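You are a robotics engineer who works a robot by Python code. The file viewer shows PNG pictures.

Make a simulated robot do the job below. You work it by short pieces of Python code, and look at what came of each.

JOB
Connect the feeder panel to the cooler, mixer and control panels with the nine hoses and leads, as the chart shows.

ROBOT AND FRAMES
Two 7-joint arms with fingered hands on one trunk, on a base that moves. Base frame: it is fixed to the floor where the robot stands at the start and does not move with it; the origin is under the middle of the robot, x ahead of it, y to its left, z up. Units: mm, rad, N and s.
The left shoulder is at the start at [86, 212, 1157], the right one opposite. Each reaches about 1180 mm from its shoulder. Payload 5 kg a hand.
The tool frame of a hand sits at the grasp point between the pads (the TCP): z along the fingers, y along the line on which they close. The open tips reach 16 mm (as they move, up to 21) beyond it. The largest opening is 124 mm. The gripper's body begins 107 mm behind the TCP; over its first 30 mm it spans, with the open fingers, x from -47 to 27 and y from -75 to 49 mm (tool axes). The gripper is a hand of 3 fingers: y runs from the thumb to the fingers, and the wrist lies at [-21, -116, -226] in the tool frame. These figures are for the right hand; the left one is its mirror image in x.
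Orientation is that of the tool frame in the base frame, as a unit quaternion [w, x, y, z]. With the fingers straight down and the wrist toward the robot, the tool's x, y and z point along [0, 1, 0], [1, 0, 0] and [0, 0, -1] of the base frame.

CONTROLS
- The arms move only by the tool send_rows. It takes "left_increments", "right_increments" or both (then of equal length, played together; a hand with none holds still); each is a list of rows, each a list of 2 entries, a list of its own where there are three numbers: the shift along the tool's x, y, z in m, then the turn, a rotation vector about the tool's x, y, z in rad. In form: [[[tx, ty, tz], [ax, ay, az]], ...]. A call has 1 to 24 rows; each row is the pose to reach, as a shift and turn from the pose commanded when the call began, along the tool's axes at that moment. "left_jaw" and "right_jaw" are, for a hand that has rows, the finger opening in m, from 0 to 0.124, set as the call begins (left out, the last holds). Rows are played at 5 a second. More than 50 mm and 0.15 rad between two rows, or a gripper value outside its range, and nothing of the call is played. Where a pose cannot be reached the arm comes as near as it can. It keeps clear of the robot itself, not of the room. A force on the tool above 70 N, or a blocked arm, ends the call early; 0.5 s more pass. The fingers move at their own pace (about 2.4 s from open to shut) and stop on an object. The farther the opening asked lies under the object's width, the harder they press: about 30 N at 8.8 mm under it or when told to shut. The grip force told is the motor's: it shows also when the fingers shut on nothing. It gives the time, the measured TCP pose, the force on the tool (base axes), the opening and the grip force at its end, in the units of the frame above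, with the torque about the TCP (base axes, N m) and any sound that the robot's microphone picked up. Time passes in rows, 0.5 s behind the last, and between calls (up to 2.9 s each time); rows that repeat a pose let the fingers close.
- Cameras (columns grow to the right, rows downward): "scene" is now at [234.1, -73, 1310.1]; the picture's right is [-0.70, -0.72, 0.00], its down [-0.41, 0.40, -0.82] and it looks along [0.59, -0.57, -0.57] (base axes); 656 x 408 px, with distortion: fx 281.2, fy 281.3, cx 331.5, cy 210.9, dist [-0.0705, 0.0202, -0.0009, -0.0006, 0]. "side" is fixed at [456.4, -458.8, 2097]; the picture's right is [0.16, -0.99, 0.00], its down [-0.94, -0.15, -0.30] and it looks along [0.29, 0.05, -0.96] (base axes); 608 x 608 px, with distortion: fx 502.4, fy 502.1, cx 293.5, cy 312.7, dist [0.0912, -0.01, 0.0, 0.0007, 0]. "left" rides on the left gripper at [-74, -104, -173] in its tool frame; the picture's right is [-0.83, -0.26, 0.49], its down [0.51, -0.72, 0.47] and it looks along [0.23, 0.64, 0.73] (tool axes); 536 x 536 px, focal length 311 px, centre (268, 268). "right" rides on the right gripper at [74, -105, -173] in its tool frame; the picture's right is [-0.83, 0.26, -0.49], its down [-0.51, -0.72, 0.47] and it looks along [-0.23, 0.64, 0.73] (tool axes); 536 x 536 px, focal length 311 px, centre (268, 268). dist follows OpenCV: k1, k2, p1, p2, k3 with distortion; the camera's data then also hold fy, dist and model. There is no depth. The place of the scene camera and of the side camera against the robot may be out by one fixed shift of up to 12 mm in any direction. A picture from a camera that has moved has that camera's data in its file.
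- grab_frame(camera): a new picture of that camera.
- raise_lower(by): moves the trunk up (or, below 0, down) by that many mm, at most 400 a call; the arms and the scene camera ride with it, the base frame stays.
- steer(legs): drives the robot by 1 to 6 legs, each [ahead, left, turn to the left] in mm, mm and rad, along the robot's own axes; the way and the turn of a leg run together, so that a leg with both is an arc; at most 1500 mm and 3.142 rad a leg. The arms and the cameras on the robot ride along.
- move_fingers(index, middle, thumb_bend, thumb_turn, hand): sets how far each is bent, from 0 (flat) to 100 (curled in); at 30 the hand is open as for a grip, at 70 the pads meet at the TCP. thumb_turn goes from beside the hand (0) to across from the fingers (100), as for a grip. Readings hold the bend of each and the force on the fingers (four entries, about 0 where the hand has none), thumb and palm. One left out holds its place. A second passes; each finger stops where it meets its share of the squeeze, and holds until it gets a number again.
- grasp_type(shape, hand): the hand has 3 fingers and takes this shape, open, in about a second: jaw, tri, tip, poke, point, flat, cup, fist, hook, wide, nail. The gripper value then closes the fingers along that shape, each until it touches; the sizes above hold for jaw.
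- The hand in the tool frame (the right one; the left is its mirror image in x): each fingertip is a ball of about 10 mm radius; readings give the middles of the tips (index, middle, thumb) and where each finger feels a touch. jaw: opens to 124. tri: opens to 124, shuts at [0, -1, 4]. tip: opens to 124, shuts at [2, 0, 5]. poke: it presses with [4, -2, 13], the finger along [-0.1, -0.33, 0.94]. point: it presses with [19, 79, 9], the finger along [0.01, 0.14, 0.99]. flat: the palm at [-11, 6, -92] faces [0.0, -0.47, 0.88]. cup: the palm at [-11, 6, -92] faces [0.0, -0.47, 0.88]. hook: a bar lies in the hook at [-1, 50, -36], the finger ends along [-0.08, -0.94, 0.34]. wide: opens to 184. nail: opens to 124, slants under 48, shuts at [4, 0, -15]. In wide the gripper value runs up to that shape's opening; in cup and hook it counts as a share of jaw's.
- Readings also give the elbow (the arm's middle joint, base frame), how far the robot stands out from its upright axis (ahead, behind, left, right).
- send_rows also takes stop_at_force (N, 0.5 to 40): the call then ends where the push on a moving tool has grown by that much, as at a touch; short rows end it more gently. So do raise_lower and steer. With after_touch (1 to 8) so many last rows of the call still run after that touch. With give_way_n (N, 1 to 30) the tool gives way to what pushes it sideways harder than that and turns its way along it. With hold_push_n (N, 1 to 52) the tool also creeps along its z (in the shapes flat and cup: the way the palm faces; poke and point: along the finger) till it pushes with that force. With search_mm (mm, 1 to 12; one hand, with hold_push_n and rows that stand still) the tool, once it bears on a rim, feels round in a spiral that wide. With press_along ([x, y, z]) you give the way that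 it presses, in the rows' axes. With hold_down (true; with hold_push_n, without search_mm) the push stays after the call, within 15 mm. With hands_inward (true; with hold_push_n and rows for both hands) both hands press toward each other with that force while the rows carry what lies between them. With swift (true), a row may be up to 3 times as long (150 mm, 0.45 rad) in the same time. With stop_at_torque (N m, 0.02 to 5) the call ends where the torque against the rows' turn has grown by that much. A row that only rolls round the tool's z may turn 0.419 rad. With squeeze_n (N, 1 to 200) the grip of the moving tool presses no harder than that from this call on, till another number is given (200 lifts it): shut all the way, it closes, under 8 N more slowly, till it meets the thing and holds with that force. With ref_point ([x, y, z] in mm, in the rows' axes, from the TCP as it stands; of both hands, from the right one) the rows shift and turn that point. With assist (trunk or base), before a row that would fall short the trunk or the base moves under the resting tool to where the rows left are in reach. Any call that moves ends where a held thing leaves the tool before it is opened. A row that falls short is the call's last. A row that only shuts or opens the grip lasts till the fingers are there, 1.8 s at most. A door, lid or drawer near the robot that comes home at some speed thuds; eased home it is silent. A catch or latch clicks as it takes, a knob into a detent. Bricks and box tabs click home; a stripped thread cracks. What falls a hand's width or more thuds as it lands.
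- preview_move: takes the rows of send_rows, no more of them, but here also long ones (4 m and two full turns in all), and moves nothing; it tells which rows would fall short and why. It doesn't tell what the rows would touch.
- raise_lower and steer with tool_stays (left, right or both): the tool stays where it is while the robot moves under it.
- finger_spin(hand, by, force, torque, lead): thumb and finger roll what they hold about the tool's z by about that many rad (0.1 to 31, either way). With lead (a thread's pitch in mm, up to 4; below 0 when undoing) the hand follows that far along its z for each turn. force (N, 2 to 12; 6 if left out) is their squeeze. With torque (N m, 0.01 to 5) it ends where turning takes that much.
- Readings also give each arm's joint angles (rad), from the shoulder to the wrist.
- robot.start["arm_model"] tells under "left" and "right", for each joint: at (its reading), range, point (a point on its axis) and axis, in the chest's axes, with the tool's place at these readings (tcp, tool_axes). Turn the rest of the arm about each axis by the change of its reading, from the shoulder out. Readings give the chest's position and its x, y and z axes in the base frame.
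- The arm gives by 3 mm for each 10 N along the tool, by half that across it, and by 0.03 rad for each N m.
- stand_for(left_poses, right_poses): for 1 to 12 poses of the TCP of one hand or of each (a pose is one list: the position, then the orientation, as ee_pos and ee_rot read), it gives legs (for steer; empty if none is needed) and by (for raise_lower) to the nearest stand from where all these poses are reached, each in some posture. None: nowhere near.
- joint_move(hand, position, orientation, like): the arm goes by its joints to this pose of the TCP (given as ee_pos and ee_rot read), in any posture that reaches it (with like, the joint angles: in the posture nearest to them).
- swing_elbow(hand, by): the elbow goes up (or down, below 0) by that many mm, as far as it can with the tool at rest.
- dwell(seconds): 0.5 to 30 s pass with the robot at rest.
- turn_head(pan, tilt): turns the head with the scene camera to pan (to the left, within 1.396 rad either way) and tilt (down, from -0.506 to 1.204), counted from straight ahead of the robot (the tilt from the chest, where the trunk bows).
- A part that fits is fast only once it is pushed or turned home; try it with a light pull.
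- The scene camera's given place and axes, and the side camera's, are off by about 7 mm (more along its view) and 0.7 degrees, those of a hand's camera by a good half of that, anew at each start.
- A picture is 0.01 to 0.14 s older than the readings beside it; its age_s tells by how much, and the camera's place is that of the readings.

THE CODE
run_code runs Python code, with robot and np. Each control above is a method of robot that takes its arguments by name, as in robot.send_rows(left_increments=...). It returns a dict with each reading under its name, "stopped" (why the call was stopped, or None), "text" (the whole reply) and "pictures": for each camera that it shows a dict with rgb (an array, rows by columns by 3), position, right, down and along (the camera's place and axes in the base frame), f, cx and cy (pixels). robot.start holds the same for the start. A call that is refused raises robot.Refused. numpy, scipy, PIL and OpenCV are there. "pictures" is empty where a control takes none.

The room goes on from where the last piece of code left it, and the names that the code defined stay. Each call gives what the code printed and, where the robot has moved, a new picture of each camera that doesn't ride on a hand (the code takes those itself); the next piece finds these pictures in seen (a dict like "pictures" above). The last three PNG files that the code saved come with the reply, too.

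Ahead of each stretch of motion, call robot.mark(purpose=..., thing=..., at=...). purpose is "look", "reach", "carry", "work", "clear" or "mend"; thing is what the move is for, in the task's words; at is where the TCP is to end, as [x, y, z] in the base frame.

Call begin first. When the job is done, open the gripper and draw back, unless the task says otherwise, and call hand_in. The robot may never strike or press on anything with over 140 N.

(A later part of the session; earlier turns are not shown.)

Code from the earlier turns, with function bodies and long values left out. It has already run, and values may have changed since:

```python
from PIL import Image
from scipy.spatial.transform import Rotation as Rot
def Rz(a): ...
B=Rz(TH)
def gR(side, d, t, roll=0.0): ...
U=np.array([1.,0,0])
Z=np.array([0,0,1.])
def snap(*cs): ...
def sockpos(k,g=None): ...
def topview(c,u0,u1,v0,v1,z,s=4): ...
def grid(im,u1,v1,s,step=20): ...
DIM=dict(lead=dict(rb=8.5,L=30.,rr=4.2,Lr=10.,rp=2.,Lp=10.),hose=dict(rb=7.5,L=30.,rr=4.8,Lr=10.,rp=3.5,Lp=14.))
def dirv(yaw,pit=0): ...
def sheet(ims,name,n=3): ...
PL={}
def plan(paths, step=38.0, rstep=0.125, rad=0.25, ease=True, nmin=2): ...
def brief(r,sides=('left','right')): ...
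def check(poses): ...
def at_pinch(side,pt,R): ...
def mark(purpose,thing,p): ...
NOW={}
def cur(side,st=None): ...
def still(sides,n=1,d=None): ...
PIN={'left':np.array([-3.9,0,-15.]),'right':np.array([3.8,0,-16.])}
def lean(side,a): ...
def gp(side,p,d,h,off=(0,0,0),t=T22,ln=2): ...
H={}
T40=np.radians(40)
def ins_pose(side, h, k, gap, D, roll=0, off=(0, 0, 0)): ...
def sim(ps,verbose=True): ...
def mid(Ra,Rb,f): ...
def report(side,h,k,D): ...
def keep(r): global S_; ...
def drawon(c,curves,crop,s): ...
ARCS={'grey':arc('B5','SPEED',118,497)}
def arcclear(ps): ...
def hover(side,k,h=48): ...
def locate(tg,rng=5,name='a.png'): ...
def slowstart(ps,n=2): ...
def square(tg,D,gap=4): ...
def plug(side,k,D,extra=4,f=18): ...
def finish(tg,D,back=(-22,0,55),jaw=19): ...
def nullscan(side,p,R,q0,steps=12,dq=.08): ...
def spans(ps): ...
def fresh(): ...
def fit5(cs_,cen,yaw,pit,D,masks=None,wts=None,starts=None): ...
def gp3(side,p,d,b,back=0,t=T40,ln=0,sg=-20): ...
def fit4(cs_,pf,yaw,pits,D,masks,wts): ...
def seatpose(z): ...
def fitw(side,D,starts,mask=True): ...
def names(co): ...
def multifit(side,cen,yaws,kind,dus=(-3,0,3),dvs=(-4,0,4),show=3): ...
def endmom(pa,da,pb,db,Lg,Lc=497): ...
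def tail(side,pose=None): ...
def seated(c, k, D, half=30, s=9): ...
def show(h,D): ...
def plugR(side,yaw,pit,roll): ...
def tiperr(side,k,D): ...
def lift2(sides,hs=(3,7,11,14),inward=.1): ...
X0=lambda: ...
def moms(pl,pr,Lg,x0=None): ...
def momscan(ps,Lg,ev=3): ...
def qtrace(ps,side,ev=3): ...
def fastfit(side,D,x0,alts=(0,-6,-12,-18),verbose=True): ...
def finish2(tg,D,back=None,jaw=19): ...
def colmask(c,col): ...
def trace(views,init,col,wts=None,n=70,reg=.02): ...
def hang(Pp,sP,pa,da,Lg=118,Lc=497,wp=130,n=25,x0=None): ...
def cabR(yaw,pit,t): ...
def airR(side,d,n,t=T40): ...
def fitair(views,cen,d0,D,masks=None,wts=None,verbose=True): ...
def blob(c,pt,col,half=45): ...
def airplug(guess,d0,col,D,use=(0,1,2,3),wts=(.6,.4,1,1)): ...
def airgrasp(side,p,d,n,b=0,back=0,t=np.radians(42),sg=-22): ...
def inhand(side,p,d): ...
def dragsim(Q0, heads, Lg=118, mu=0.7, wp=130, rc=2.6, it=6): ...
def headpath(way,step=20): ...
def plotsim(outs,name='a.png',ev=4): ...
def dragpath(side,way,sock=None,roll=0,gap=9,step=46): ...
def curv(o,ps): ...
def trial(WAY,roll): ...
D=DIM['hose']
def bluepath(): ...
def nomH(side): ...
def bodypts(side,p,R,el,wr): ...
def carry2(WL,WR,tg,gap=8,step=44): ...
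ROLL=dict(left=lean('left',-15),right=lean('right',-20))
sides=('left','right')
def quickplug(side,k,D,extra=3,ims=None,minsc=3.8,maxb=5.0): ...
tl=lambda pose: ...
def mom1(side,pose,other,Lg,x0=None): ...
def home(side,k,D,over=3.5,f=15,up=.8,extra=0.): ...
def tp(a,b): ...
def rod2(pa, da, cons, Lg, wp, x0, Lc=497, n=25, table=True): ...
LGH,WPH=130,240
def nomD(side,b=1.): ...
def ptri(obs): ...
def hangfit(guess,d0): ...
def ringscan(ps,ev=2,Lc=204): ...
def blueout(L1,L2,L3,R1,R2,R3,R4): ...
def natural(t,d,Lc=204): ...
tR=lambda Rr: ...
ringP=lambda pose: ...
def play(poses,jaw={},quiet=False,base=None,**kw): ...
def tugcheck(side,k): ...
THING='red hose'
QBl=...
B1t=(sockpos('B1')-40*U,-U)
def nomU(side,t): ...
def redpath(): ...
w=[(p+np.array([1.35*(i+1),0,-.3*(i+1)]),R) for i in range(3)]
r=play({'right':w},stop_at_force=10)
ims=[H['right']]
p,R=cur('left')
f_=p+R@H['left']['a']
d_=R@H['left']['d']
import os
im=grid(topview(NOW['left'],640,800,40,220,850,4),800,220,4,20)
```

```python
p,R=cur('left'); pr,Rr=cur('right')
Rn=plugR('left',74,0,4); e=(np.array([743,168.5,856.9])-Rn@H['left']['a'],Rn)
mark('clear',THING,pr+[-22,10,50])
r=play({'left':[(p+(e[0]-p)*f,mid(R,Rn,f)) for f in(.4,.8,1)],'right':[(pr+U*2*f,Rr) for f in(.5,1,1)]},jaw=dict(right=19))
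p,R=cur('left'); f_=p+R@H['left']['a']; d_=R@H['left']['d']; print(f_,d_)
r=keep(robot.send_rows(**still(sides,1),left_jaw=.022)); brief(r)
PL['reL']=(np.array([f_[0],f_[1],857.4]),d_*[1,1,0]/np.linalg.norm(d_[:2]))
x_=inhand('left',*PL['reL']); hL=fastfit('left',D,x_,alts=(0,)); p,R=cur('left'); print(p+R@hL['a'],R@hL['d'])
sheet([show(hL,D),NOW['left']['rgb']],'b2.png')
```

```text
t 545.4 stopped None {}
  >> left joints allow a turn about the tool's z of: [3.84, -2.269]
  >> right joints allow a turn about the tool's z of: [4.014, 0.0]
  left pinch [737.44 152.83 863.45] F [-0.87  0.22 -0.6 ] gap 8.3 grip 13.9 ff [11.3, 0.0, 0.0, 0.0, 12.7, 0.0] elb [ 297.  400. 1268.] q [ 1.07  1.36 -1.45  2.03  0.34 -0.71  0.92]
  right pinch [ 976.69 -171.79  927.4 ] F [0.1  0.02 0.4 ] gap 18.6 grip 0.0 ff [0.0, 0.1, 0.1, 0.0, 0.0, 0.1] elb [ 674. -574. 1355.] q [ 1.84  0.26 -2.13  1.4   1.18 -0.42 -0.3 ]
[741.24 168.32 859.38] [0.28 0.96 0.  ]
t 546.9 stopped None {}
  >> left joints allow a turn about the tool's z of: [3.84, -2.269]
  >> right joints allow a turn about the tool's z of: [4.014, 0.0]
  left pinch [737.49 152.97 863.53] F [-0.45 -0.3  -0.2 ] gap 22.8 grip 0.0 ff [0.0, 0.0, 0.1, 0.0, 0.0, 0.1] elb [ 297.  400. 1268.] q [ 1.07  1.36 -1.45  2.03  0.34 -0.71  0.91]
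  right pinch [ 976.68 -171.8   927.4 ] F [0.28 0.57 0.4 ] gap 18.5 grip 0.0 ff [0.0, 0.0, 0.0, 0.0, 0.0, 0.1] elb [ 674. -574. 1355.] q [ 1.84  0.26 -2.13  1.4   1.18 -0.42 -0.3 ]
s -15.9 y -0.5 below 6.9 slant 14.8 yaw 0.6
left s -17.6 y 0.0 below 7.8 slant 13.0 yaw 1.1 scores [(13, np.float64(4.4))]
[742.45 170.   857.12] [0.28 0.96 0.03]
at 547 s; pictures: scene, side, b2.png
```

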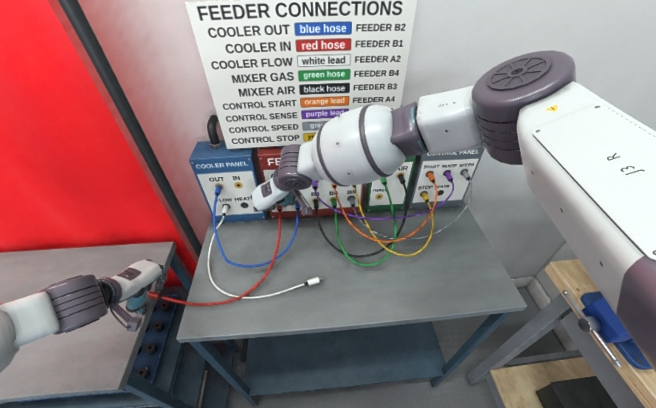

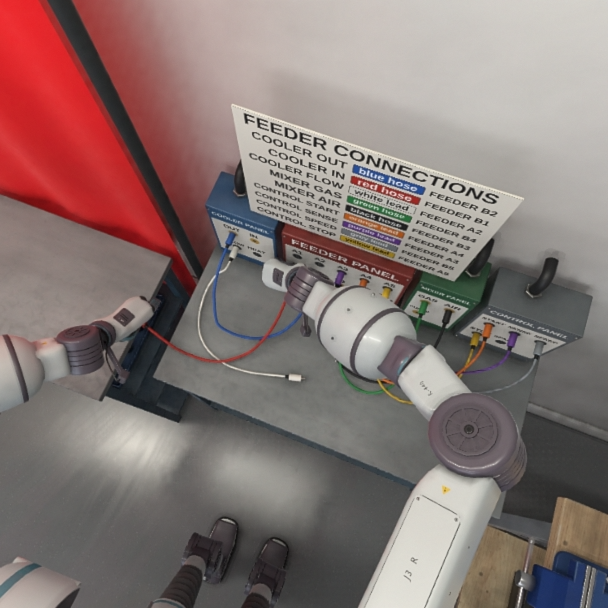

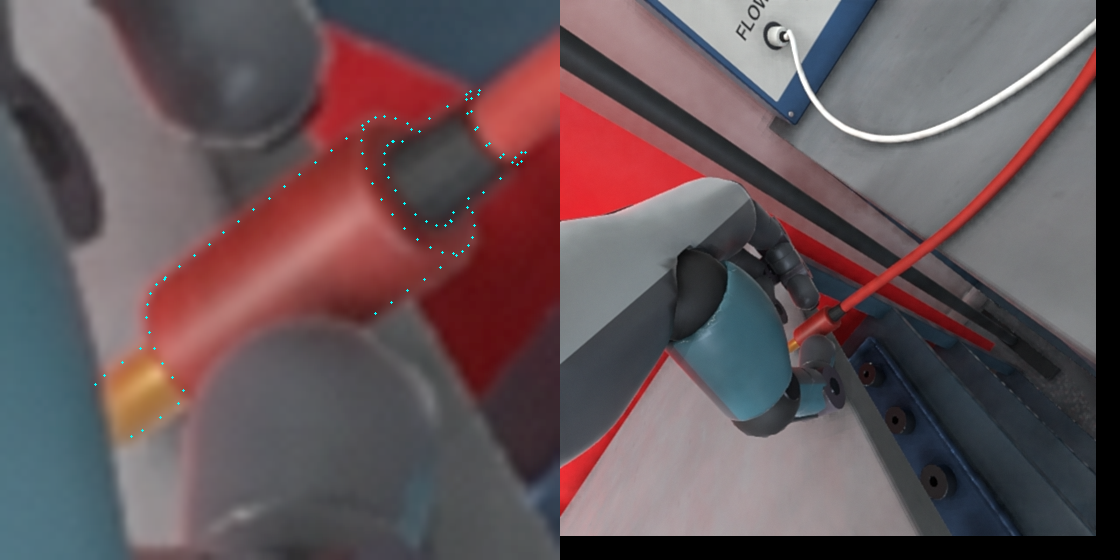

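```python
p,R=cur('left'); pF=np.array([742.1,169.5,857.2]); dF=R@hL['d']; dF[2]=.02; dF/=np.linalg.norm(dF)
nF=Rot.from_rotvec(dF*lean('left',2)).apply(-Z)
g=airgrasp('left',pF,dF,nF,b=.6,sg=-23); g1=(g[0]+Z*7,g[1])
PL['whR']=(np.array([747.5,-264,857.6])+15*dirv(np.radians(-77),0),dirv(np.radians(-77),0)); hr=hover('right','whR',48)
pr,Rr=cur('right'); up=np.cross(U,Rr[:,1]); up*=np.sign(up[2]); a=pr+Rr@PIN['right']
ps=plan({'left':[at_pinch('left',g1[0]+g1[1]@PIN['left']+dF*2,mid(R,g[1],.45)),g1,g],'right':[(pr-U*26+up*55,Rr),at_pinch('right',(870,-225,1040),mid(Rr,hr[1],.25)),at_pinch('right',(790,-300,1030),mid(Rr,hr[1],.6))]},step=36,rstep=.1,rad=.35)
print(len(ps['left']),check(ps).split('\n')[0]); sim(ps); arcclear(ps)
mark('reach',THING,g[0]); r=play(ps)
x_=inhand('left',pF,dF); H['left']=fastfit('left',D,x_,alts=(0,-3)); p,R=cur('left'); print(p+R@H['left']['a'],R@H['left']['d'])
sheet([show(H['left'],D),NOW['right']['rgb']],'b3.png')
```

```text
12 every row is in reach
 sim left joint margin 0.41 (j4) least clearance (36, 'ltable', 11) elbow [ 336.  374. 1218.]
 sim right joint margin 0.35 (j4) least clearance (27, 'panel', 11) elbow [ 630. -706. 1358.]
 arm to arm 240 row 11 (np.int64(5), np.int64(9)) rows 12 pinch span max 483
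 arcs left {}
 arcs right {'blue': (29, 0, 12)}
t 549.8 stopped None {}
  >> left joints allow a turn about the tool's z of: [4.363, -3.84]
  >> right joints allow a turn about the tool's z of: [0.873, -4.014]
  left pinch [735.74 147.59 856.44] F [-0.31  0.03  0.3 ] gap 22.8 grip 0.1 ff [0.0, 0.0, 0.1, 0.0, 0.0, 0.1] elb [ 334.  373. 1215.] q [ 1.01  1.21 -1.48  2.09 -0.07 -1.22  0.86]
  right pinch [ 789.96 -302.87 1029.98] F [-0.02  0.1   0.1 ] gap 18.5 grip 0.0 ff [0.0, 0.0, 0.1, 0.1, 0.0, 0.1] elb [ 622. -713. 1352.] q [ 1.81  0.57 -1.94  2.17  0.48 -1.41  0.84]
s -23.3 y 0.5 below 0.4 slant 42.2 yaw -0.0
left s -25.6 y 0.1 below 0.2 slant 41.6 yaw 0.4 scores [(42, np.float64(5.0)), (42, np.float64(5.0))]
[742.51 171.79 857.75] [0.29 0.96 0.03]
at 550 s; pictures: scene, side, b3.png
```

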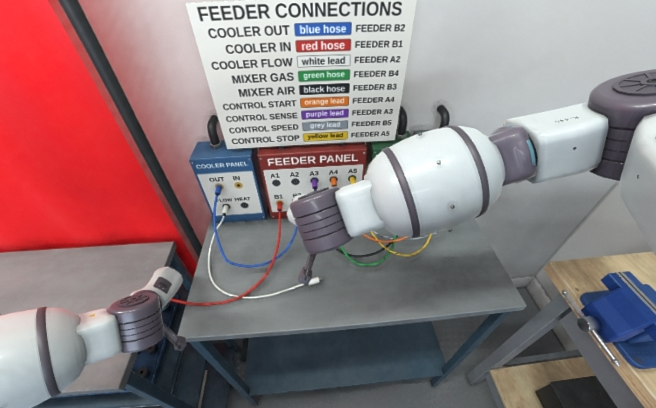

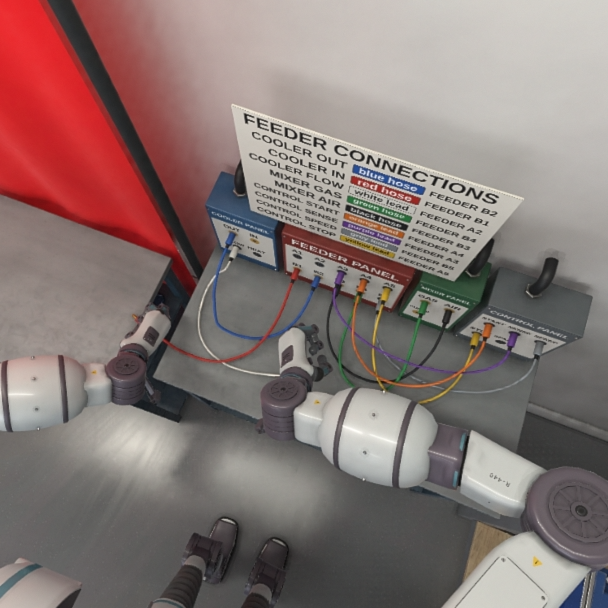

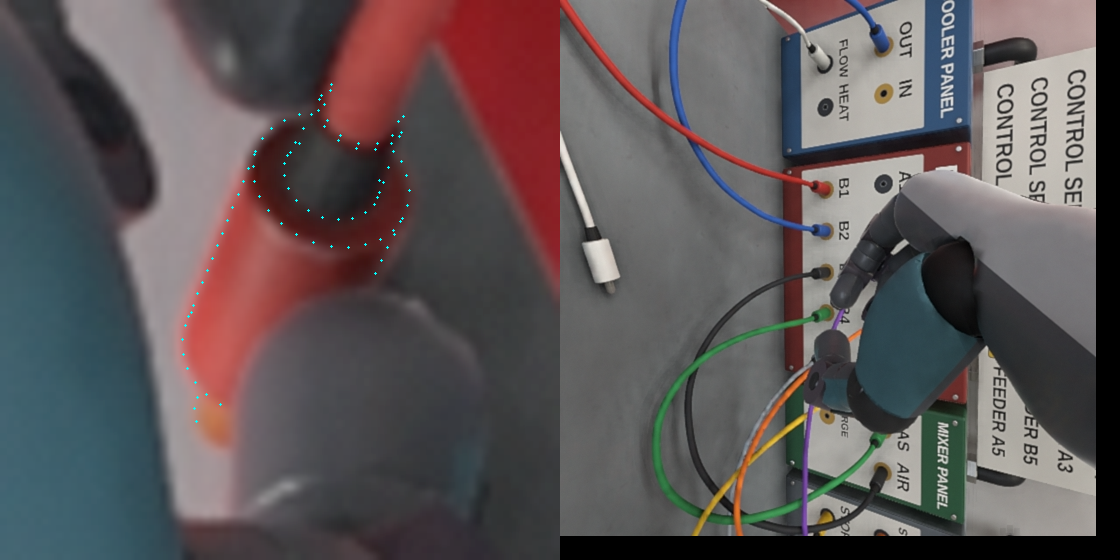

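```python
r=keep(robot.send_rows(**still(('left',),2,d=dict(left=dF*1.8)),left_jaw=0,squeeze_n=200)); brief(r,['left'])
H['left']=fastfit('left',D,H['left']['x'][:5]+[-1.5,0,.5,0,0],alts=(0,-3,3)); sheet([show(H['left'],D)],'a.png')
ROLL['left']=lean('left',-20)
WL=[(742,140,885,70,10,0),(785,90,955,50,28,-4),(848,8,1030,18,30,-10),(905,-52,1030,0,15,-18),(935,-66,1008,-1,4,-20)]
ps=dragpath('left',WL,'IN',-20,gap=6,step=38); print(len(ps['left']),check(ps).split('\n')[0]); sim(ps); qtrace(ps,'left',3)
arcclear({'left':ps['left']+[ins_pose('left',H['left'],'IN',-18,D,ROLL['left'])]})
Qx=None; o=[]
for x in ps['left']:
    dn,lt,Qx=mom1('left',x,B1t,LGH,x0=Qx); o.append((round(float(dn),1),round(float(lt),1)))
print(o,np.round(Qx[::4]))
```

```text
t 550.6 stopped None {}
  >> left joints allow a turn about the tool's z of: [4.363, -3.84]
  left pinch [738.08 148.22 856.63] F [-0.24  0.15  0.7 ] gap 10.2 grip 21.7 ff [2.8, 0.0, 0.1, 0.0, 2.4, 0.0] elb [ 334.  373. 1215.] q [ 1.01  1.21 -1.48  2.08 -0.07 -1.22  0.86]
left s -22.3 y 1.3 below -0.7 slant 41.0 yaw 1.3 scores [(41, np.float64(4.8)), (41, np.float64(4.8)), (41, np.float64(4.9))]
15 every row is in reach
 sim left joint margin 0.32 (j4) least clearance (50, 'ltable', 11) elbow [ 536.  273. 1365.]
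 arm to arm 111 row 11 (np.int64(8), np.int64(8)) rows 15 pinch span max 476
0 [ 1.03  1.2  -1.49  2.11 -0.1  -1.28  0.79] [ 342.  370. 1214.]
3 [ 1.1   1.16 -1.54  2.16 -0.27 -1.31  0.53] [ 363.  362. 1213.]
6 [ 1.21  1.18 -1.56  2.19 -0.28 -1.05  0.28] [ 372.  366. 1237.]
9 [ 1.43  1.14 -1.63  2.12  0.06 -0.69 -0.07] [ 405.  359. 1272.]
12 [ 1.79  0.94 -1.91  1.87  0.87 -0.56 -0.61] [ 501.  305. 1344.]
14 [ 1.86  0.84 -1.99  1.73  1.2  -0.56 -0.79] [ 536.  273. 1365.]
 arcs left {'blue': (26, 14, 12)}
[(1.9, -0.3), (3.0, -0.7), (3.1, -0.5), (3.3, -0.6), (3.5, -0.9), (4.2, -0.9), (4.9, -1.1), (5.0, -1.3), (5.0, -1.3), (5.8, -1.4), (6.3, -1.3), (6.9, -0.9), (7.8, -1.5), (8.8, -1.9), (9.3, -2.2)] [[ 932.  -65. 1003.]
 [ 854.  -54.  981.]
 [ 790.  -51.  929.]
 [ 764.  -95.  868.]
 [ 807. -159.  857.]
 [ 877. -179.  895.]
 [ 953. -175.  923.]]
at 551 s; pictures: scene, side, a.png
```

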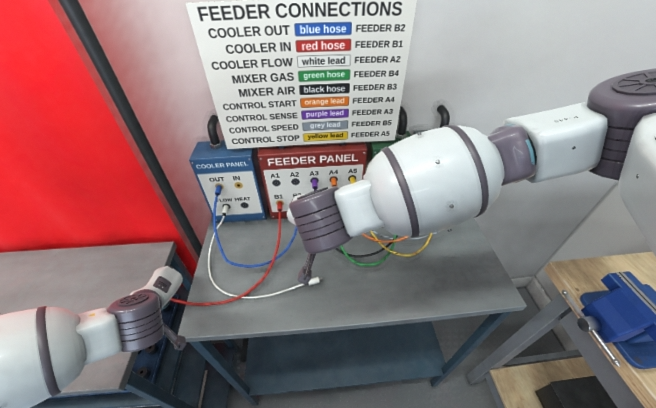

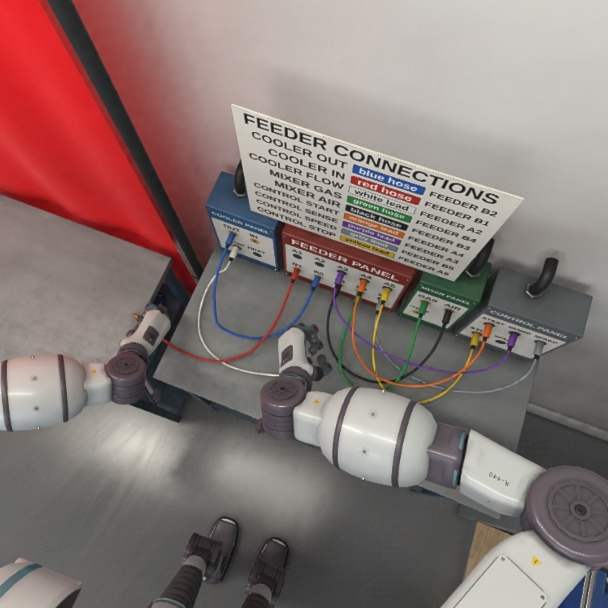

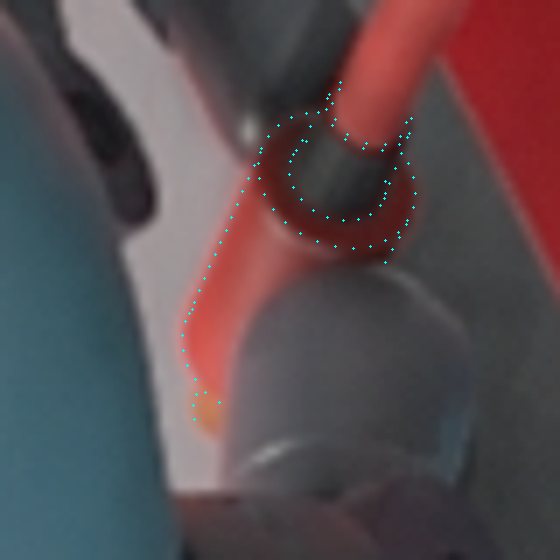

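```python
r=robot.grab_frame(camera='left'); 
ROLL['left']=lean('left',-12)
WL=[(743,141,885,70,10,0),(785,90,955,50,28,-4),(848,8,1030,18,30,-8),(905,-52,1030,0,15,-12),(935,-66,1008,-1,4,-12)]
ps=slowstart(dragpath('left',WL,'IN',-12,gap=7,step=36),1); sim(ps); qtrace(ps,'left',5); arcclear({'left':ps['left']+[ins_pose('left',H['left'],'IN',-18,D,ROLL['left'])]})
t=check(ps).split('\n')[0]; print(t); ims=[]; ok=False
if 'every row' in t:
    mark('carry',THING,ps['left'][-1][0]); r=play(ps)
    if not r['stopped']:
        ok=quickplug('left','IN',D,ims=ims,extra=1.5,maxb=5.3)
        if ok: ok=tugcheck('left','IN'); print('stayed home',ok)
print(ok)
if ims: sheet([show(h,D) for h in ims],'a.png')
Image.fromarray(np.hstack([NOW['left']['rgb'],NOW['right']['rgb']])).save('b.png')
```

```text
sim left joint margin 0.32 (j4) least clearance (36, 'ltable', 11) elbow [ 537.  269. 1407.]
 arm to arm 116 row 12 (np.int64(8), np.int64(8)) rows 16 pinch span max 485
0 [ 1.01  1.21 -1.48  2.09 -0.07 -1.22  0.86] [ 335.  373. 1216.]
5 [ 1.13  1.14 -1.55  2.17 -0.32 -1.28  0.43] [ 372.  359. 1214.]
10 [ 1.42  1.16 -1.62  2.11  0.01 -0.63 -0.  ] [ 397.  363. 1273.]
15 [ 2.    0.82 -2.21  1.72  1.36 -0.31 -0.8 ] [ 537.  269. 1407.]
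 arcs left {'blue': (18, 15, 12)}
every row is in reach
t 554.3 stopped None {}
  >> left joints allow a turn about the tool's z of: [2.793, -2.618]
  left pinch [ 946.08  -62.45 1004.67] F [-0.34  0.13 -0.6 ] gap 9.0 grip 30.2 ff [25.2, 0.1, 0.1, 0.1, 25.4, 0.0] elb [ 527.  282. 1391.] q [ 1.96  0.85 -2.14  1.73  1.36 -0.35 -0.83]
left s -21.8 y 0.7 below -1.6 slant 38.8 yaw 1.2 scores [(39, np.float64(5.5)), (38, np.float64(5.5)), (38, np.float64(5.4))]
  left IN tip-socket [-11.99   2.96   5.99] yaw -0.4 pitch 2.0
t 556.1 stopped stopped in row 7 (left hand): the force on the tool changed by as much as was asked; the commanded pose now lies on the row's line, as far along as the tool got {}
  >> left joints allow a turn about the tool's z of: [2.967, 0.0]
  >> stopped in row 7 (left hand): the force on the tool changed by as much as was asked; the commanded pose now lies on the row's line, as far along as the tool got
  left pinch [957.97 -65.92 997.34] F [-0.56  0.7  -0.2 ] gap 9.5 grip 29.8 ff [28.0, 0.1, 0.0, 0.1, 27.4, 0.1] elb [ 541.  267. 1388.] q [ 1.95  0.81 -2.13  1.67  1.48 -0.37 -0.92]
  left IN tip-socket [ 0.02 -0.32 -2.64] yaw -0.1 pitch -0.0
left s -21.6 y 0.5 below -1.3 slant 38.9 yaw 1.3 scores [(39, np.float64(5.5)), (37, np.float64(5.4)), (37, np.float64(5.4))]
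  left IN tip-socket [ 0.04 -0.64 -3.15] yaw -0.1 pitch -0.2
t 557.2 stopped None {}
  >> left joints allow a turn about the tool's z of: [2.967, 0.0]
  left pinch [ 962.1   -65.77 1000.7 ] F [-2.62  1.68 -1.6 ] gap 9.4 grip 30.3 ff [27.7, 0.0, 0.0, 0.0, 28.5, 0.0] elb [ 544.  264. 1387.] q [ 1.95  0.81 -2.13  1.66  1.49 -0.38 -0.94]
  left IN tip-socket [ 4.17 -0.43  0.2 ] yaw 0.0 pitch -0.2
t 559.0 stopped None {'heard': 'snap'}
  >> left joints allow a turn about the tool's z of: [2.967, 0.0]
  >> heard: snap
  left pinch [ 974.49  -66.24 1000.98] F [-11.53   0.74  -4.2 ] gap 9.9 grip 30.4 ff [30.6, 0.0, 0.0, 0.0, 28.4, 0.0] elb [ 547.  259. 1384.] q [ 1.93  0.8  -2.11  1.63  1.51 -0.37 -0.97]
  left IN tip-socket [16.5  -1.18  1.27] yaw -0.4 pitch 1.1
t 559.8 stopped None {}
  >> left joints allow a turn about the tool's z of: [2.967, 0.0]
  left pinch [ 973.12  -65.93 1000.96] F [3.45 1.07 0.2 ] gap 8.6 grip 29.9 ff [25.0, 0.1, 0.0, 0.0, 24.9, 0.0] elb [ 546.  263. 1384.] q [ 1.93  0.8  -2.11  1.64  1.49 -0.36 -0.95]
  left IN tip-socket [14.79  0.55 -1.58] yaw 1.2 pitch -1.9
stayed home True
True
at 560 s; pictures: scene, side, a.png, b.png
```

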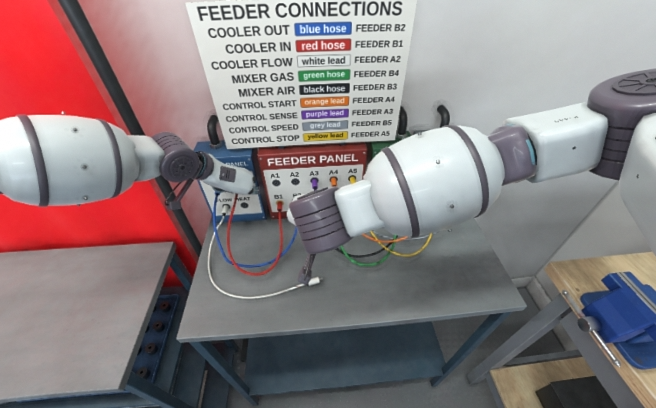

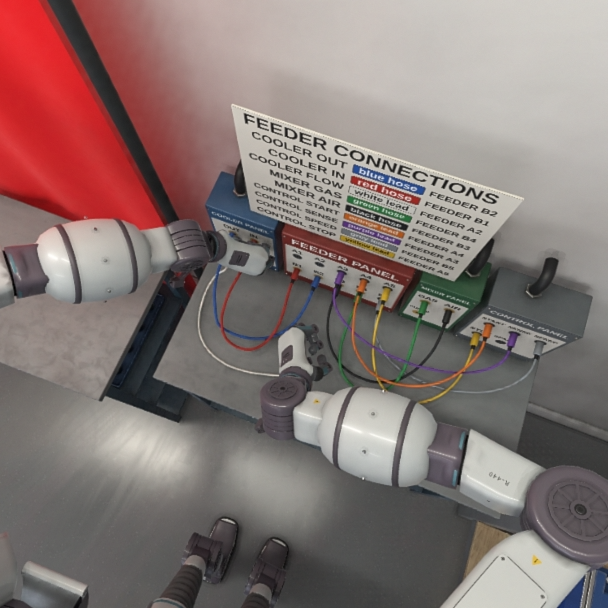

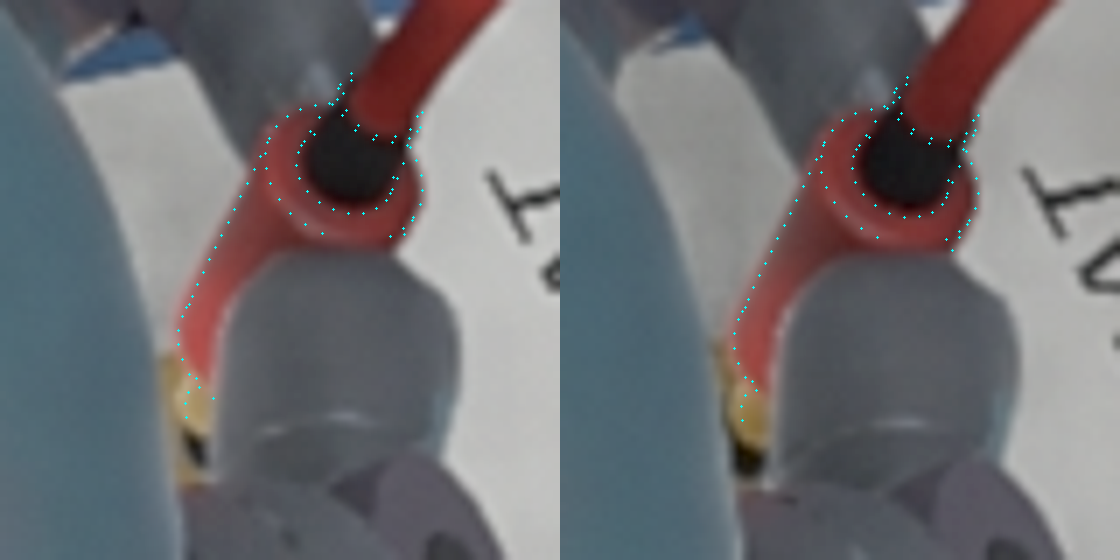

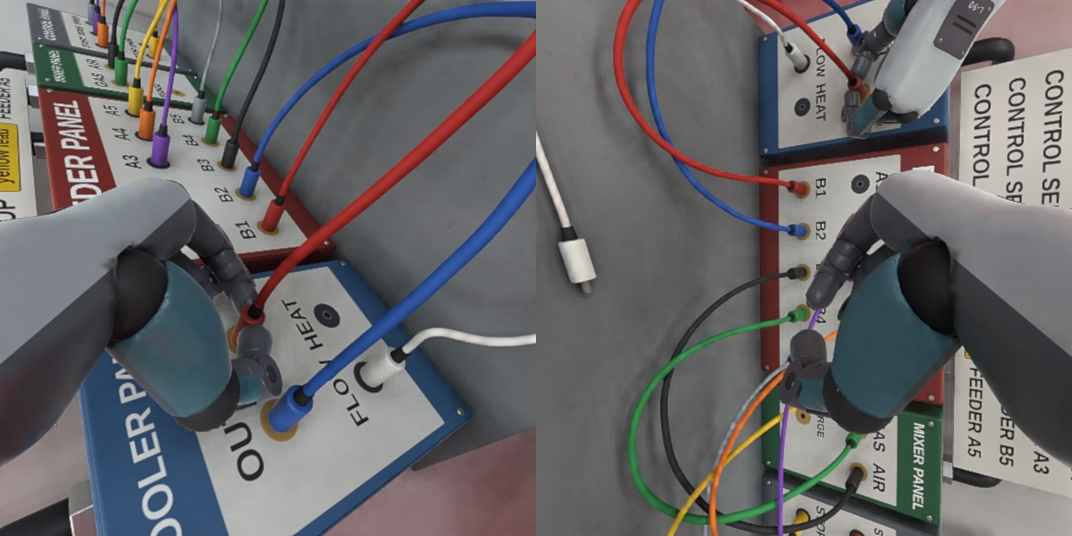

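```python
Dl=DIM['lead']; Hr=H['right']; H['right']=nomH('right')
for a,b,ro in(('B5','SPEED',0),('A3','SENSE',-10),('A4','START',-15),('FLOW','A2',0),('FLOW','A2',-15),('FLOW','A2',-30)):
    dn,lt,Q=mom1('right',ins_pose('right',H['right'],b,0,Dl,lean('right',ro)),(sockpos(a)-40*U,-U),118); print(a,b,ro,'%.1f %.1f'%(dn,lt),np.round(Q[::4]).tolist() if a=='FLOW' and ro==0 else '')
cs=snap('scene','side'); fresh()
QR=trace([cs['scene'],cs['side'],NOW['right']],[sockpos('B1')-40*U,(880,-178,910),(810,-165,900),(760,-115,895),(790,-70,930),(870,-62,985),sockpos('IN')-40*U],'red'); ARCS['red']=QR[::3]; print(np.round(QR[::7]))
QBl=trace([cs['scene'],cs['side'],NOW['right']],QBl[::9].tolist()+[QBl[-1]],'blue'); ARCS['blue']=QBl[::3]; print(np.round(QBl[::7]))
sheet([drawon(cs['side'],[(QR,(255,255,0)),(QBl,(0,255,255))],(180,230,340,390),4),drawon(cs['scene'],[(QR,(255,255,0)),(QBl,(0,255,255))],(190,160,350,320),4)],'a.png')
for ro in(0,-10,-20,-30): print(ro,end=''); arcclear({'right':[ins_pose('right',H['right'],'A2',g,Dl,lean('right',ro)) for g in(8,-4,-13)]})
```

```text
B5 SPEED 0 14.4 10.8 
A3 SENSE -10 6.6 20.9 
A4 START -15 11.2 9.3 
FLOW A2 0 13.4 -0.2 [[942.0, -231.0, 1003.0], [868.0, -228.0, 969.0], [818.0, -205.0, 909.0], [797.0, -143.0, 860.0], [821.0, -67.0, 859.0], [878.0, -21.0, 896.0], [954.0, -9.0, 923.0]]
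FLOW A2 -15 13.0 3.3 
FLOW A2 -30 11.7 6.5 
[[ 953. -175.  923.]
 [ 910. -179.  913.]
 [ 860. -182.  900.]
 [ 812. -174.  888.]
 [ 774. -146.  882.]
 [ 758. -104.  897.]
 [ 777.  -65.  932.]
 [ 828.  -53.  965.]
 [ 883.  -58.  988.]
 [ 905.  -63.  994.]]
[[ 953. -231.  923.]
 [ 895. -225.  910.]
 [ 854. -210.  895.]
 [ 821. -180.  883.]
 [ 797. -138.  881.]
 [ 787.  -98.  891.]
 [ 790.  -53.  903.]
 [ 811.  -34.  964.]
 [ 845.  -30. 1016.]
 [ 885.  -16. 1001.]]
0 arcs right {'purple': (0, 1, 12)}
-10 arcs right {'purple': (9, 1, 12)}
-20 arcs right {'purple': (19, 1, 12)}
-30 arcs right {'purple': (28, 1, 12)}
at 560 s; pictures: a.png
```

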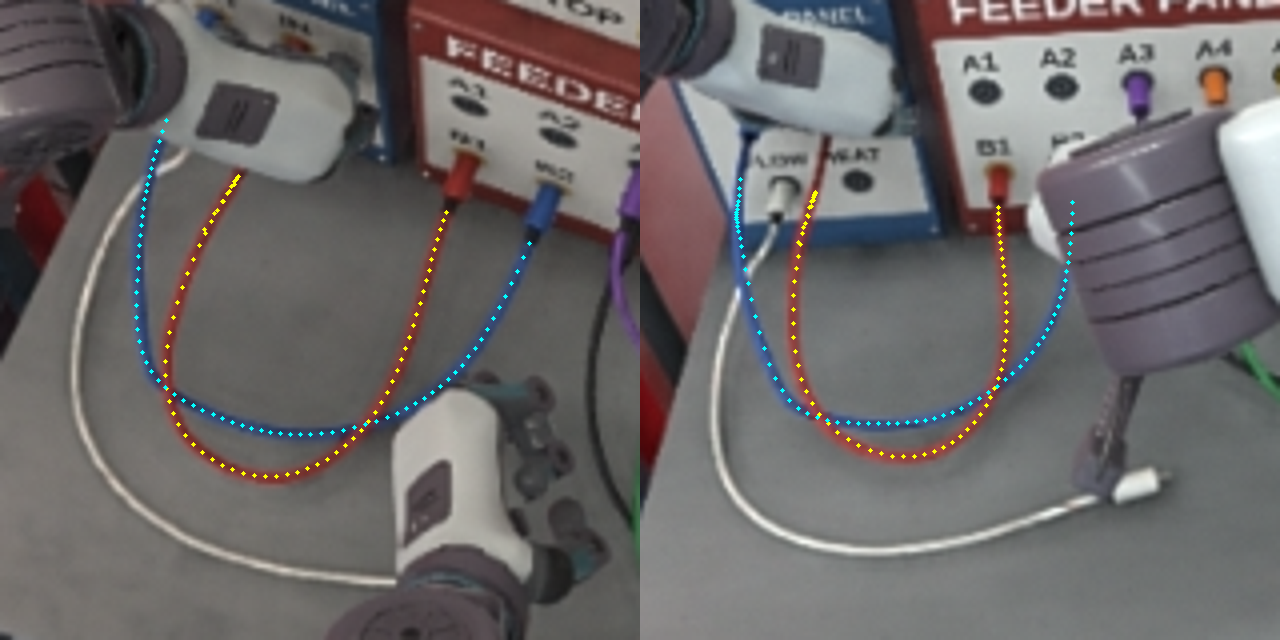

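```python
ARCS['blue']=np.vstack([QBl[:46:3],[[815,-28,938],[840,-20,955],[865,-13,970],[890,-10,981],[916,-8,989],[940,-9,1000]]])
p,R=cur('left'); mark('clear',THING,p+[-30,10,55])
r=play({'left':[(p+U*2,R)]},jaw=dict(left=20),quiet=True)
if r['left_finger_gap']<16: r=keep(robot.send_rows(**still(('left',),1)))
print(r['left_finger_gap'])
THING='white lead'; D=DIM['lead']
uq=multifit('right',(747.5,-264),(-77,),'lead',dus=(-3,0,3),dvs=(-4,0,4),show=1); PL['whR']=uq[0][1:]
hr=hover('right','whR',45); p,R=cur('left'); pr,Rr=cur('right'); up=np.cross(U,R[:,1]); up*=np.sign(up[2]); a=p+R@PIN['left']
Rrest=gR('left',dirv(np.radians(15),0),np.radians(35),lean('left',-14))
ps=plan({'left':[(p-U*22+up*52,R),at_pinch('left',(880,-30,1090),mid(R,Rrest,.4)),at_pinch('left',(800,70,1090),Rrest)],
         'right':[(pr+(hr[0]-pr)*.1,mid(Rr,hr[1],.15)),at_pinch('right',(752,-265,955),mid(Rr,hr[1],.85)),hr]},step=34,rstep=.11,rad=.35)
print(len(ps['left']),check(ps).split('\n')[0]); sim(ps); arcclear(ps); qtrace(ps,'right',4); arcclear({'right':[gp('right',*PL['whR'],11,t=T40,ln=4)]})
```

```text
20.1
6.70 [ 745.46 -265.69  857.6 ] yaw -75.1 s 32.0 lat 33.1
3.56 [ 741.4  -257.29  857.6 ] yaw -64.7 s 46.5 lat 24.3
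2.19 [ 750.12 -258.86  857.6 ] yaw -76.4 s 36.8 lat 28.1
11 every row is in reach
 sim left joint margin 0.39 (j3) least clearance (35, 'panel', 11) elbow [ 356.  386. 1405.]
 sim right joint margin 0.15 (j6) least clearance (61, 'table', 11) elbow [ 649. -593. 1215.]
 arm to arm 124 row 2 (np.int64(8), np.int64(8)) rows 11 pinch span max 387
 arcs left {'blue': (29, 0, 12)}
 arcs right {}
0 [ 1.81  0.56 -1.94  2.17  0.47 -1.44  0.86] [ 628. -707. 1346.]
4 [ 1.66  0.4  -1.93  2.09  0.42 -1.76  1.15] [ 652. -635. 1280.]
8 [ 1.54  0.32 -1.95  1.98  0.38 -1.86  1.3 ] [ 651. -598. 1226.]
10 [ 1.52  0.31 -1.96  1.96  0.37 -1.86  1.32] [ 649. -593. 1215.]
 arcs right {}
at 561 s; pictures: scene, side, a.png
```

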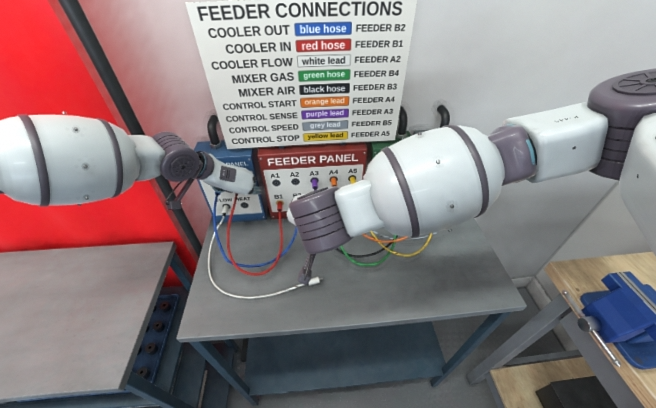

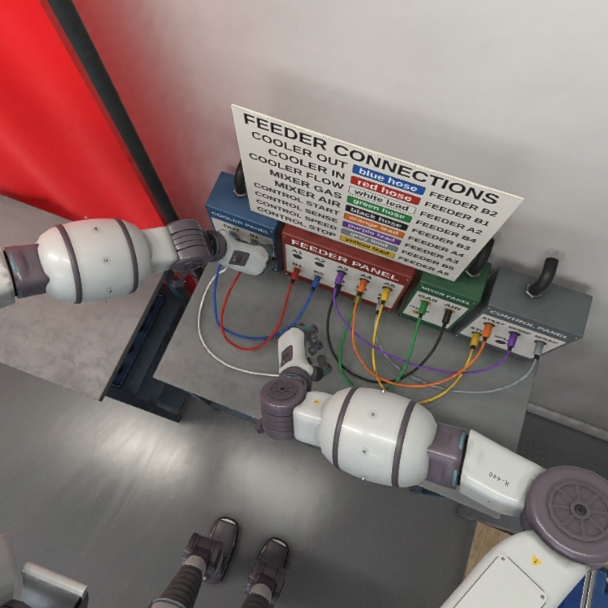

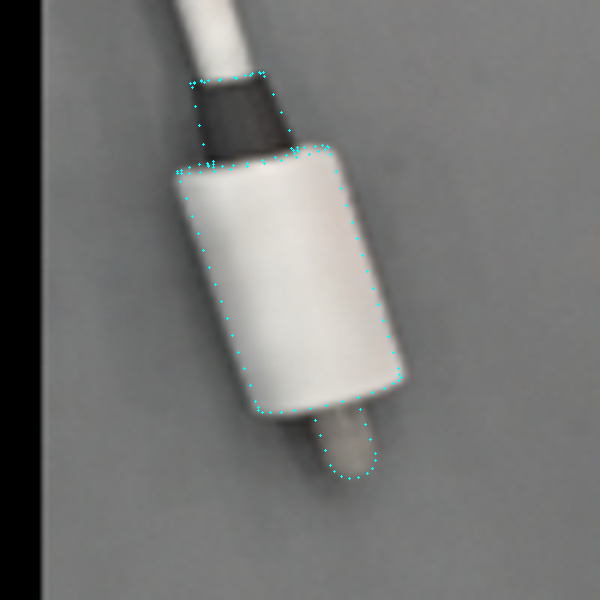

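```python
mark('reach',THING,hr[0]); r=play(ps,jaw=dict(right=23))
locate(dict(right='whR'),rng=2)
Image.fromarray(np.hstack([NOW['left']['rgb'],NOW['right']['rgb']])).save('b.png')
H['right']=nomH('right'); Ft=(sockpos('FLOW')-40*U,-U); ROLL['right']=lean('right',-14)
WW=[(760,-266,890,-62,14,2),(815,-272,930,-34,30,-4),(880,-256,972,-12,30,-10),(928,-234,1000,-2,12,-14)]
ps=dragpath('right',WW,'A2',-14,gap=5,step=36); print(len(ps['right'])); sim(ps); arcclear(ps); qtrace(ps,'right',3)
Qx=None
for x in ps['right']:
    dn,lt,Qx=mom1('right',x,Ft,112,x0=Qx); print('%.1f %.1f'%(dn,lt),{k:round(float(np.linalg.norm(np.vstack([Qx,(Qx[1:]+Qx[:-1])/2])[:,None]-ARCS[k][None],axis=-1).min())) for k in('red','blue','black')},np.round(Qx[8]),np.round(Qx[12]))
```

```text
t 564.3 stopped None {}
  >> left joints allow a turn about the tool's z of: [3.316, -2.443]
  >> right joints allow a turn about the tool's z of: [1.396, -4.363]
  left pinch [ 798.74   67.32 1090.2 ] F [-0.44 -0.81  0.6 ] gap 20.1 grip 0.1 ff [0.0, 0.0, 0.0, 0.0, 0.0, 0.1] elb [ 355.  389. 1396.] q [ 2.15  1.28 -2.11  2.11  1.26 -0.72 -0.64]
  right pinch [ 742.58 -258.12  894.56] F [-0.53  1.01  0.6 ] gap 21.0 grip 0.0 ff [0.1, 0.1, 0.0, 0.0, 0.1, 0.0] elb [ 646. -593. 1214.] q [ 1.52  0.3  -1.96  1.96  0.37 -1.86  1.32]
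whR [ 745.2  -265.27  857.6 ] yaw -74.6 moved [-0.26  0.42] score 5.37
15
 sim right joint margin -0.03 (j3) least clearance (45, 'panel', 11) elbow [ 646. -528. 1533.]
 arm to arm 186 row 11 (np.int64(13), np.int64(8)) rows 15 pinch span max 389
 arcs right {'purple': (12, 12, 12), 'blue': (34, 6, 13)}
0 [ 1.54  0.29 -2.    1.95  0.34 -1.85  1.28] [ 653. -587. 1220.]
3 [ 1.65  0.25 -2.18  1.96  0.22 -1.76  1.08] [ 667. -572. 1264.]
6 [ 1.79  0.25 -2.34  1.99  0.05 -1.58  0.92] [ 674. -574. 1325.]
9 [ 1.98  0.31 -2.41  1.95 -0.04 -1.08  0.81] [ 664. -606. 1411.]
12 [ 2.17  0.24 -2.48  1.75  0.36 -0.43  0.69] [ 651. -574. 1501.]
14 [ 2.24  0.13 -2.6   1.63  0.55 -0.16  0.68] [ 646. -528. 1533.]
5.5 -4.3 {'red': 66, 'blue': 69, 'black': 127} [694. -90. 855.] [727. -16. 854.]
3.6 -3.3 {'red': 69, 'blue': 68, 'black': 120} [694. -96. 854.] [727. -22. 854.]
2.4 -2.5 {'red': 68, 'blue': 68, 'black': 111} [ 697. -104.  853.] [728. -29. 854.]
1.7 -1.5 {'red': 68, 'blue': 64, 'black': 102} [ 700. -112.  853.] [729. -36. 854.]
1.5 -0.7 {'red': 65, 'blue': 59, 'black': 92} [ 704. -122.  854.] [730. -45. 854.]
1.3 0.1 {'red': 61, 'blue': 54, 'black': 82} [ 710. -132.  854.] [733. -54. 854.]
1.1 0.9 {'red': 56, 'blue': 50, 'black': 74} [ 717. -143.  855.] [736. -64. 854.]
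2.5 1.2 {'red': 48, 'blue': 46, 'black': 67} [ 730. -157.  858.] [742. -77. 853.]
3.6 1.4 {'red': 38, 'blue': 43, 'black': 66} [ 745. -170.  863.] [749. -90. 853.]
5.0 1.7 {'red': 32, 'blue': 40, 'black': 70} [ 760. -181.  869.] [ 757. -102.  853.]
7.4 2.0 {'red': 25, 'blue': 40, 'black': 78} [ 773. -188.  877.] [ 765. -112.  853.]
9.3 2.4 {'red': 19, 'blue': 33, 'black': 86} [ 785. -194.  888.] [ 773. -121.  855.]
11.6 2.7 {'red': 15, 'blue': 25, 'black': 90} [ 800. -200.  897.] [ 784. -132.  856.]
13.1 3.0 {'red': 13, 'blue': 19, 'black': 91} [ 810. -203.  904.] [ 791. -139.  858.]
13.8 3.2 {'red': 13, 'blue': 15, 'black': 91} [ 814. -205.  907.] [ 795. -142.  860.]
at 564 s; pictures: scene, side, a.png, b.png
```

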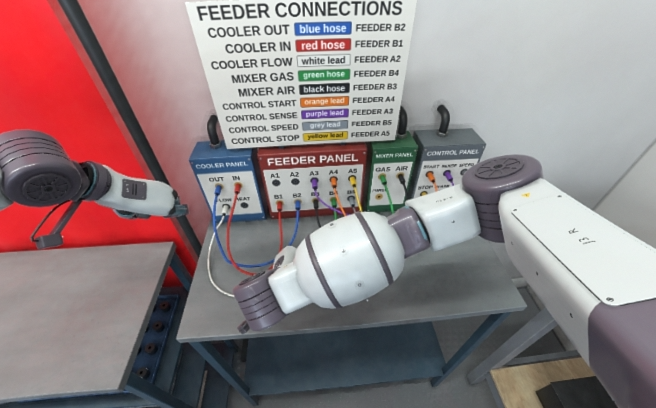

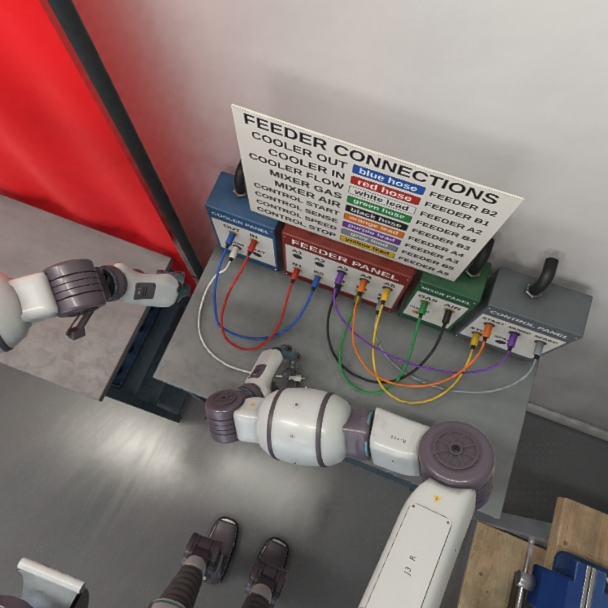

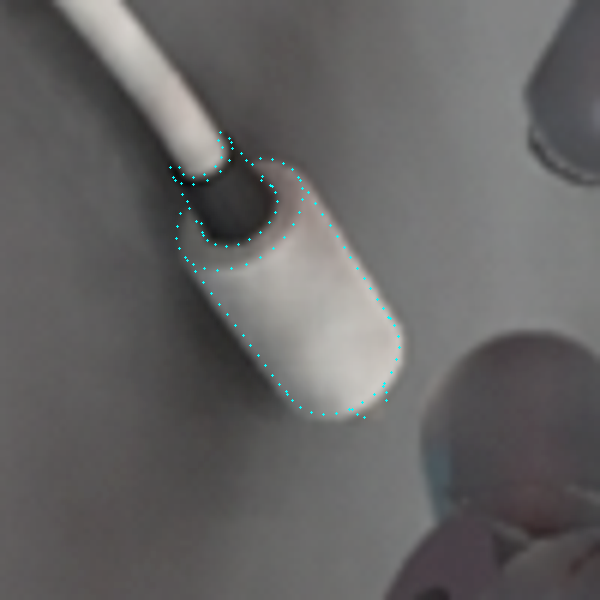

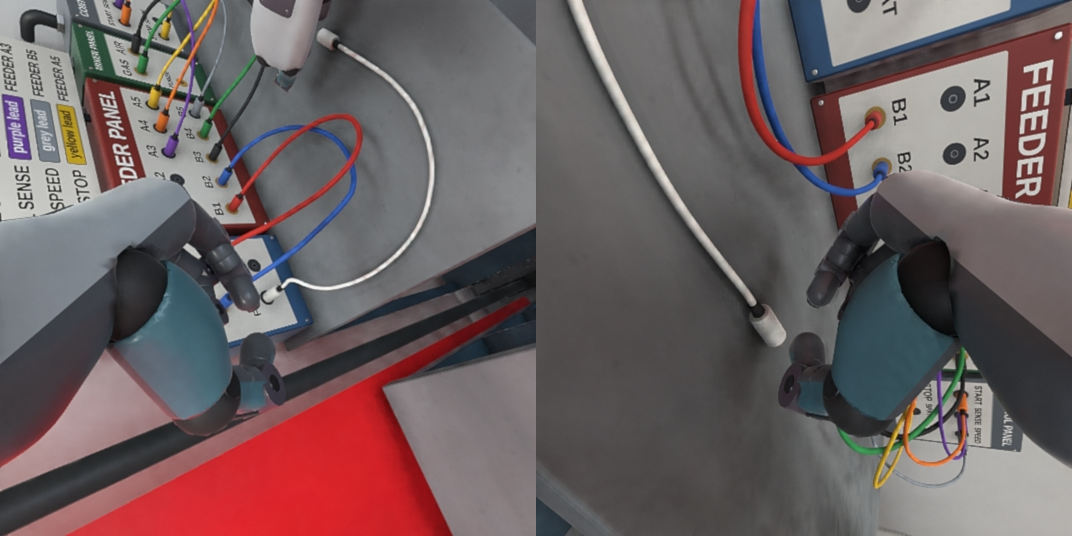

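```python
for ro,pm in((-24,26),(-32,26),(-40,24)):
    ROLL['right']=lean('right',ro)
    WW=[(760,-266,888,-62,12,0),(815,-270,925,-36,pm-3,ro*.4),(880,-254,968,-14,pm,ro*.8),(928,-234,999,-2,11,ro)]
    ps=dragpath('right',WW,'A2',ro,gap=5,step=36); print(ro,len(ps['right']),check(ps).split('\n')[0]); p2={'right':ps['right']+[ins_pose('right',H['right'],'A2',-14,D,ROLL['right'])]}; sim(p2); arcclear(p2); qtrace(p2,'right',4)
    Qx=None; o=[]
    for x in ps['right']:
        dn,lt,Qx=mom1('right',x,Ft,112,x0=Qx); o.append((round(float(dn),1),round(float(lt),1)))
    print(o)
```

```text
-24 14 every row is in reach
 sim right joint margin -0.00 (j3) least clearance (26, 'panel', 11) elbow [ 651. -500. 1526.]
 arm to arm 180 row 10 (np.int64(13), np.int64(8)) rows 15 pinch span max 390
 arcs right {'purple': (20, 10, 12), 'blue': (27, 5, 13), 'red': (37, 5, 13)}
0 [ 1.54  0.29 -1.99  1.95  0.35 -1.85  1.27] [ 653. -588. 1221.]
4 [ 1.71  0.27 -2.19  1.96  0.26 -1.62  0.94] [ 669. -583. 1291.]
8 [ 1.92  0.29 -2.31  1.92  0.21 -1.19  0.6 ] [ 670. -593. 1389.]
12 [ 2.19  0.17 -2.46  1.65  1.   -0.42  0.08] [ 654. -539. 1510.]
14 [ 2.23  0.08 -2.57  1.54  1.29 -0.28 -0.11] [ 651. -500. 1526.]
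[(5.5, -4.3), (3.8, -3.1), (2.8, -2.2), (2.5, -1.2), (2.6, -0.3), (2.7, 0.5), (3.4, 1.2), (4.1, 1.6), (4.9, 2.3), (6.8, 3.0), (8.8, 3.9), (10.8, 4.7), (12.4, 5.3), (13.0, 5.5)]
-32 14 every row is in reach
 sim right joint margin 0.16 (j6) least clearance (26, 'panel', 11) elbow [ 664. -534. 1476.]
 arm to arm 155 row 10 (np.int64(8), np.int64(5)) rows 15 pinch span max 390
 arcs right {'purple': (26, 10, 12), 'blue': (25, 6, 13), 'red': (36, 6, 13)}
0 [ 1.54  0.29 -1.99  1.95  0.35 -1.85  1.27] [ 653. -588. 1221.]
4 [ 1.71  0.27 -2.18  1.95  0.29 -1.63  0.91] [ 670. -579. 1292.]
8 [ 1.92  0.25 -2.29  1.89  0.33 -1.24  0.51] [ 674. -574. 1388.]
12 [ 2.12  0.19 -2.34  1.61  1.12 -0.64 -0.17] [ 662. -544. 1480.]
14 [ 2.11  0.16 -2.35  1.51  1.32 -0.59 -0.36] [ 664. -534. 1476.]
[(5.5, -4.2), (3.8, -3.1), (2.8, -2.2), (2.5, -1.1), (2.5, -0.2), (2.7, 0.7), (3.3, 1.4), (3.9, 2.0), (4.6, 2.8), (6.4, 3.8), (8.1, 5.0), (10.0, 6.2), (11.5, 6.9), (12.1, 7.3)]
-40 14 every row is in reach
 sim right joint margin 0.16 (j6) least clearance (26, 'panel', 11) elbow [ 672. -533. 1442.]
 arm to arm 127 row 10 (np.int64(8), np.int64(5)) rows 15 pinch span max 390
 arcs right {'purple': (33, 10, 12), 'blue': (22, 6, 13), 'red': (34, 6, 13)}
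0 [ 1.54  0.29 -1.99  1.95  0.35 -1.85  1.27] [ 653. -588. 1221.]
4 [ 1.71  0.27 -2.16  1.94  0.34 -1.62  0.89] [ 670. -579. 1293.]
8 [ 1.91  0.23 -2.25  1.86  0.46 -1.29  0.41] [ 676. -561. 1383.]
12 [ 2.05  0.18 -2.24  1.57  1.15 -0.84 -0.31] [ 670. -540. 1450.]
14 [ 2.03  0.17 -2.22  1.47  1.28 -0.82 -0.47] [ 672. -533. 1442.]
[(5.5, -4.2), (3.8, -3.1), (2.9, -2.1), (2.7, -1.1), (2.9, -0.1), (3.2, 1.0), (3.6, 1.8), (4.1, 2.5), (4.6, 3.4), (5.9, 4.6), (7.4, 6.1), (9.1, 7.6), (10.4, 8.5), (11.0, 8.9)]
at 564 s; pictures: scene, side
```

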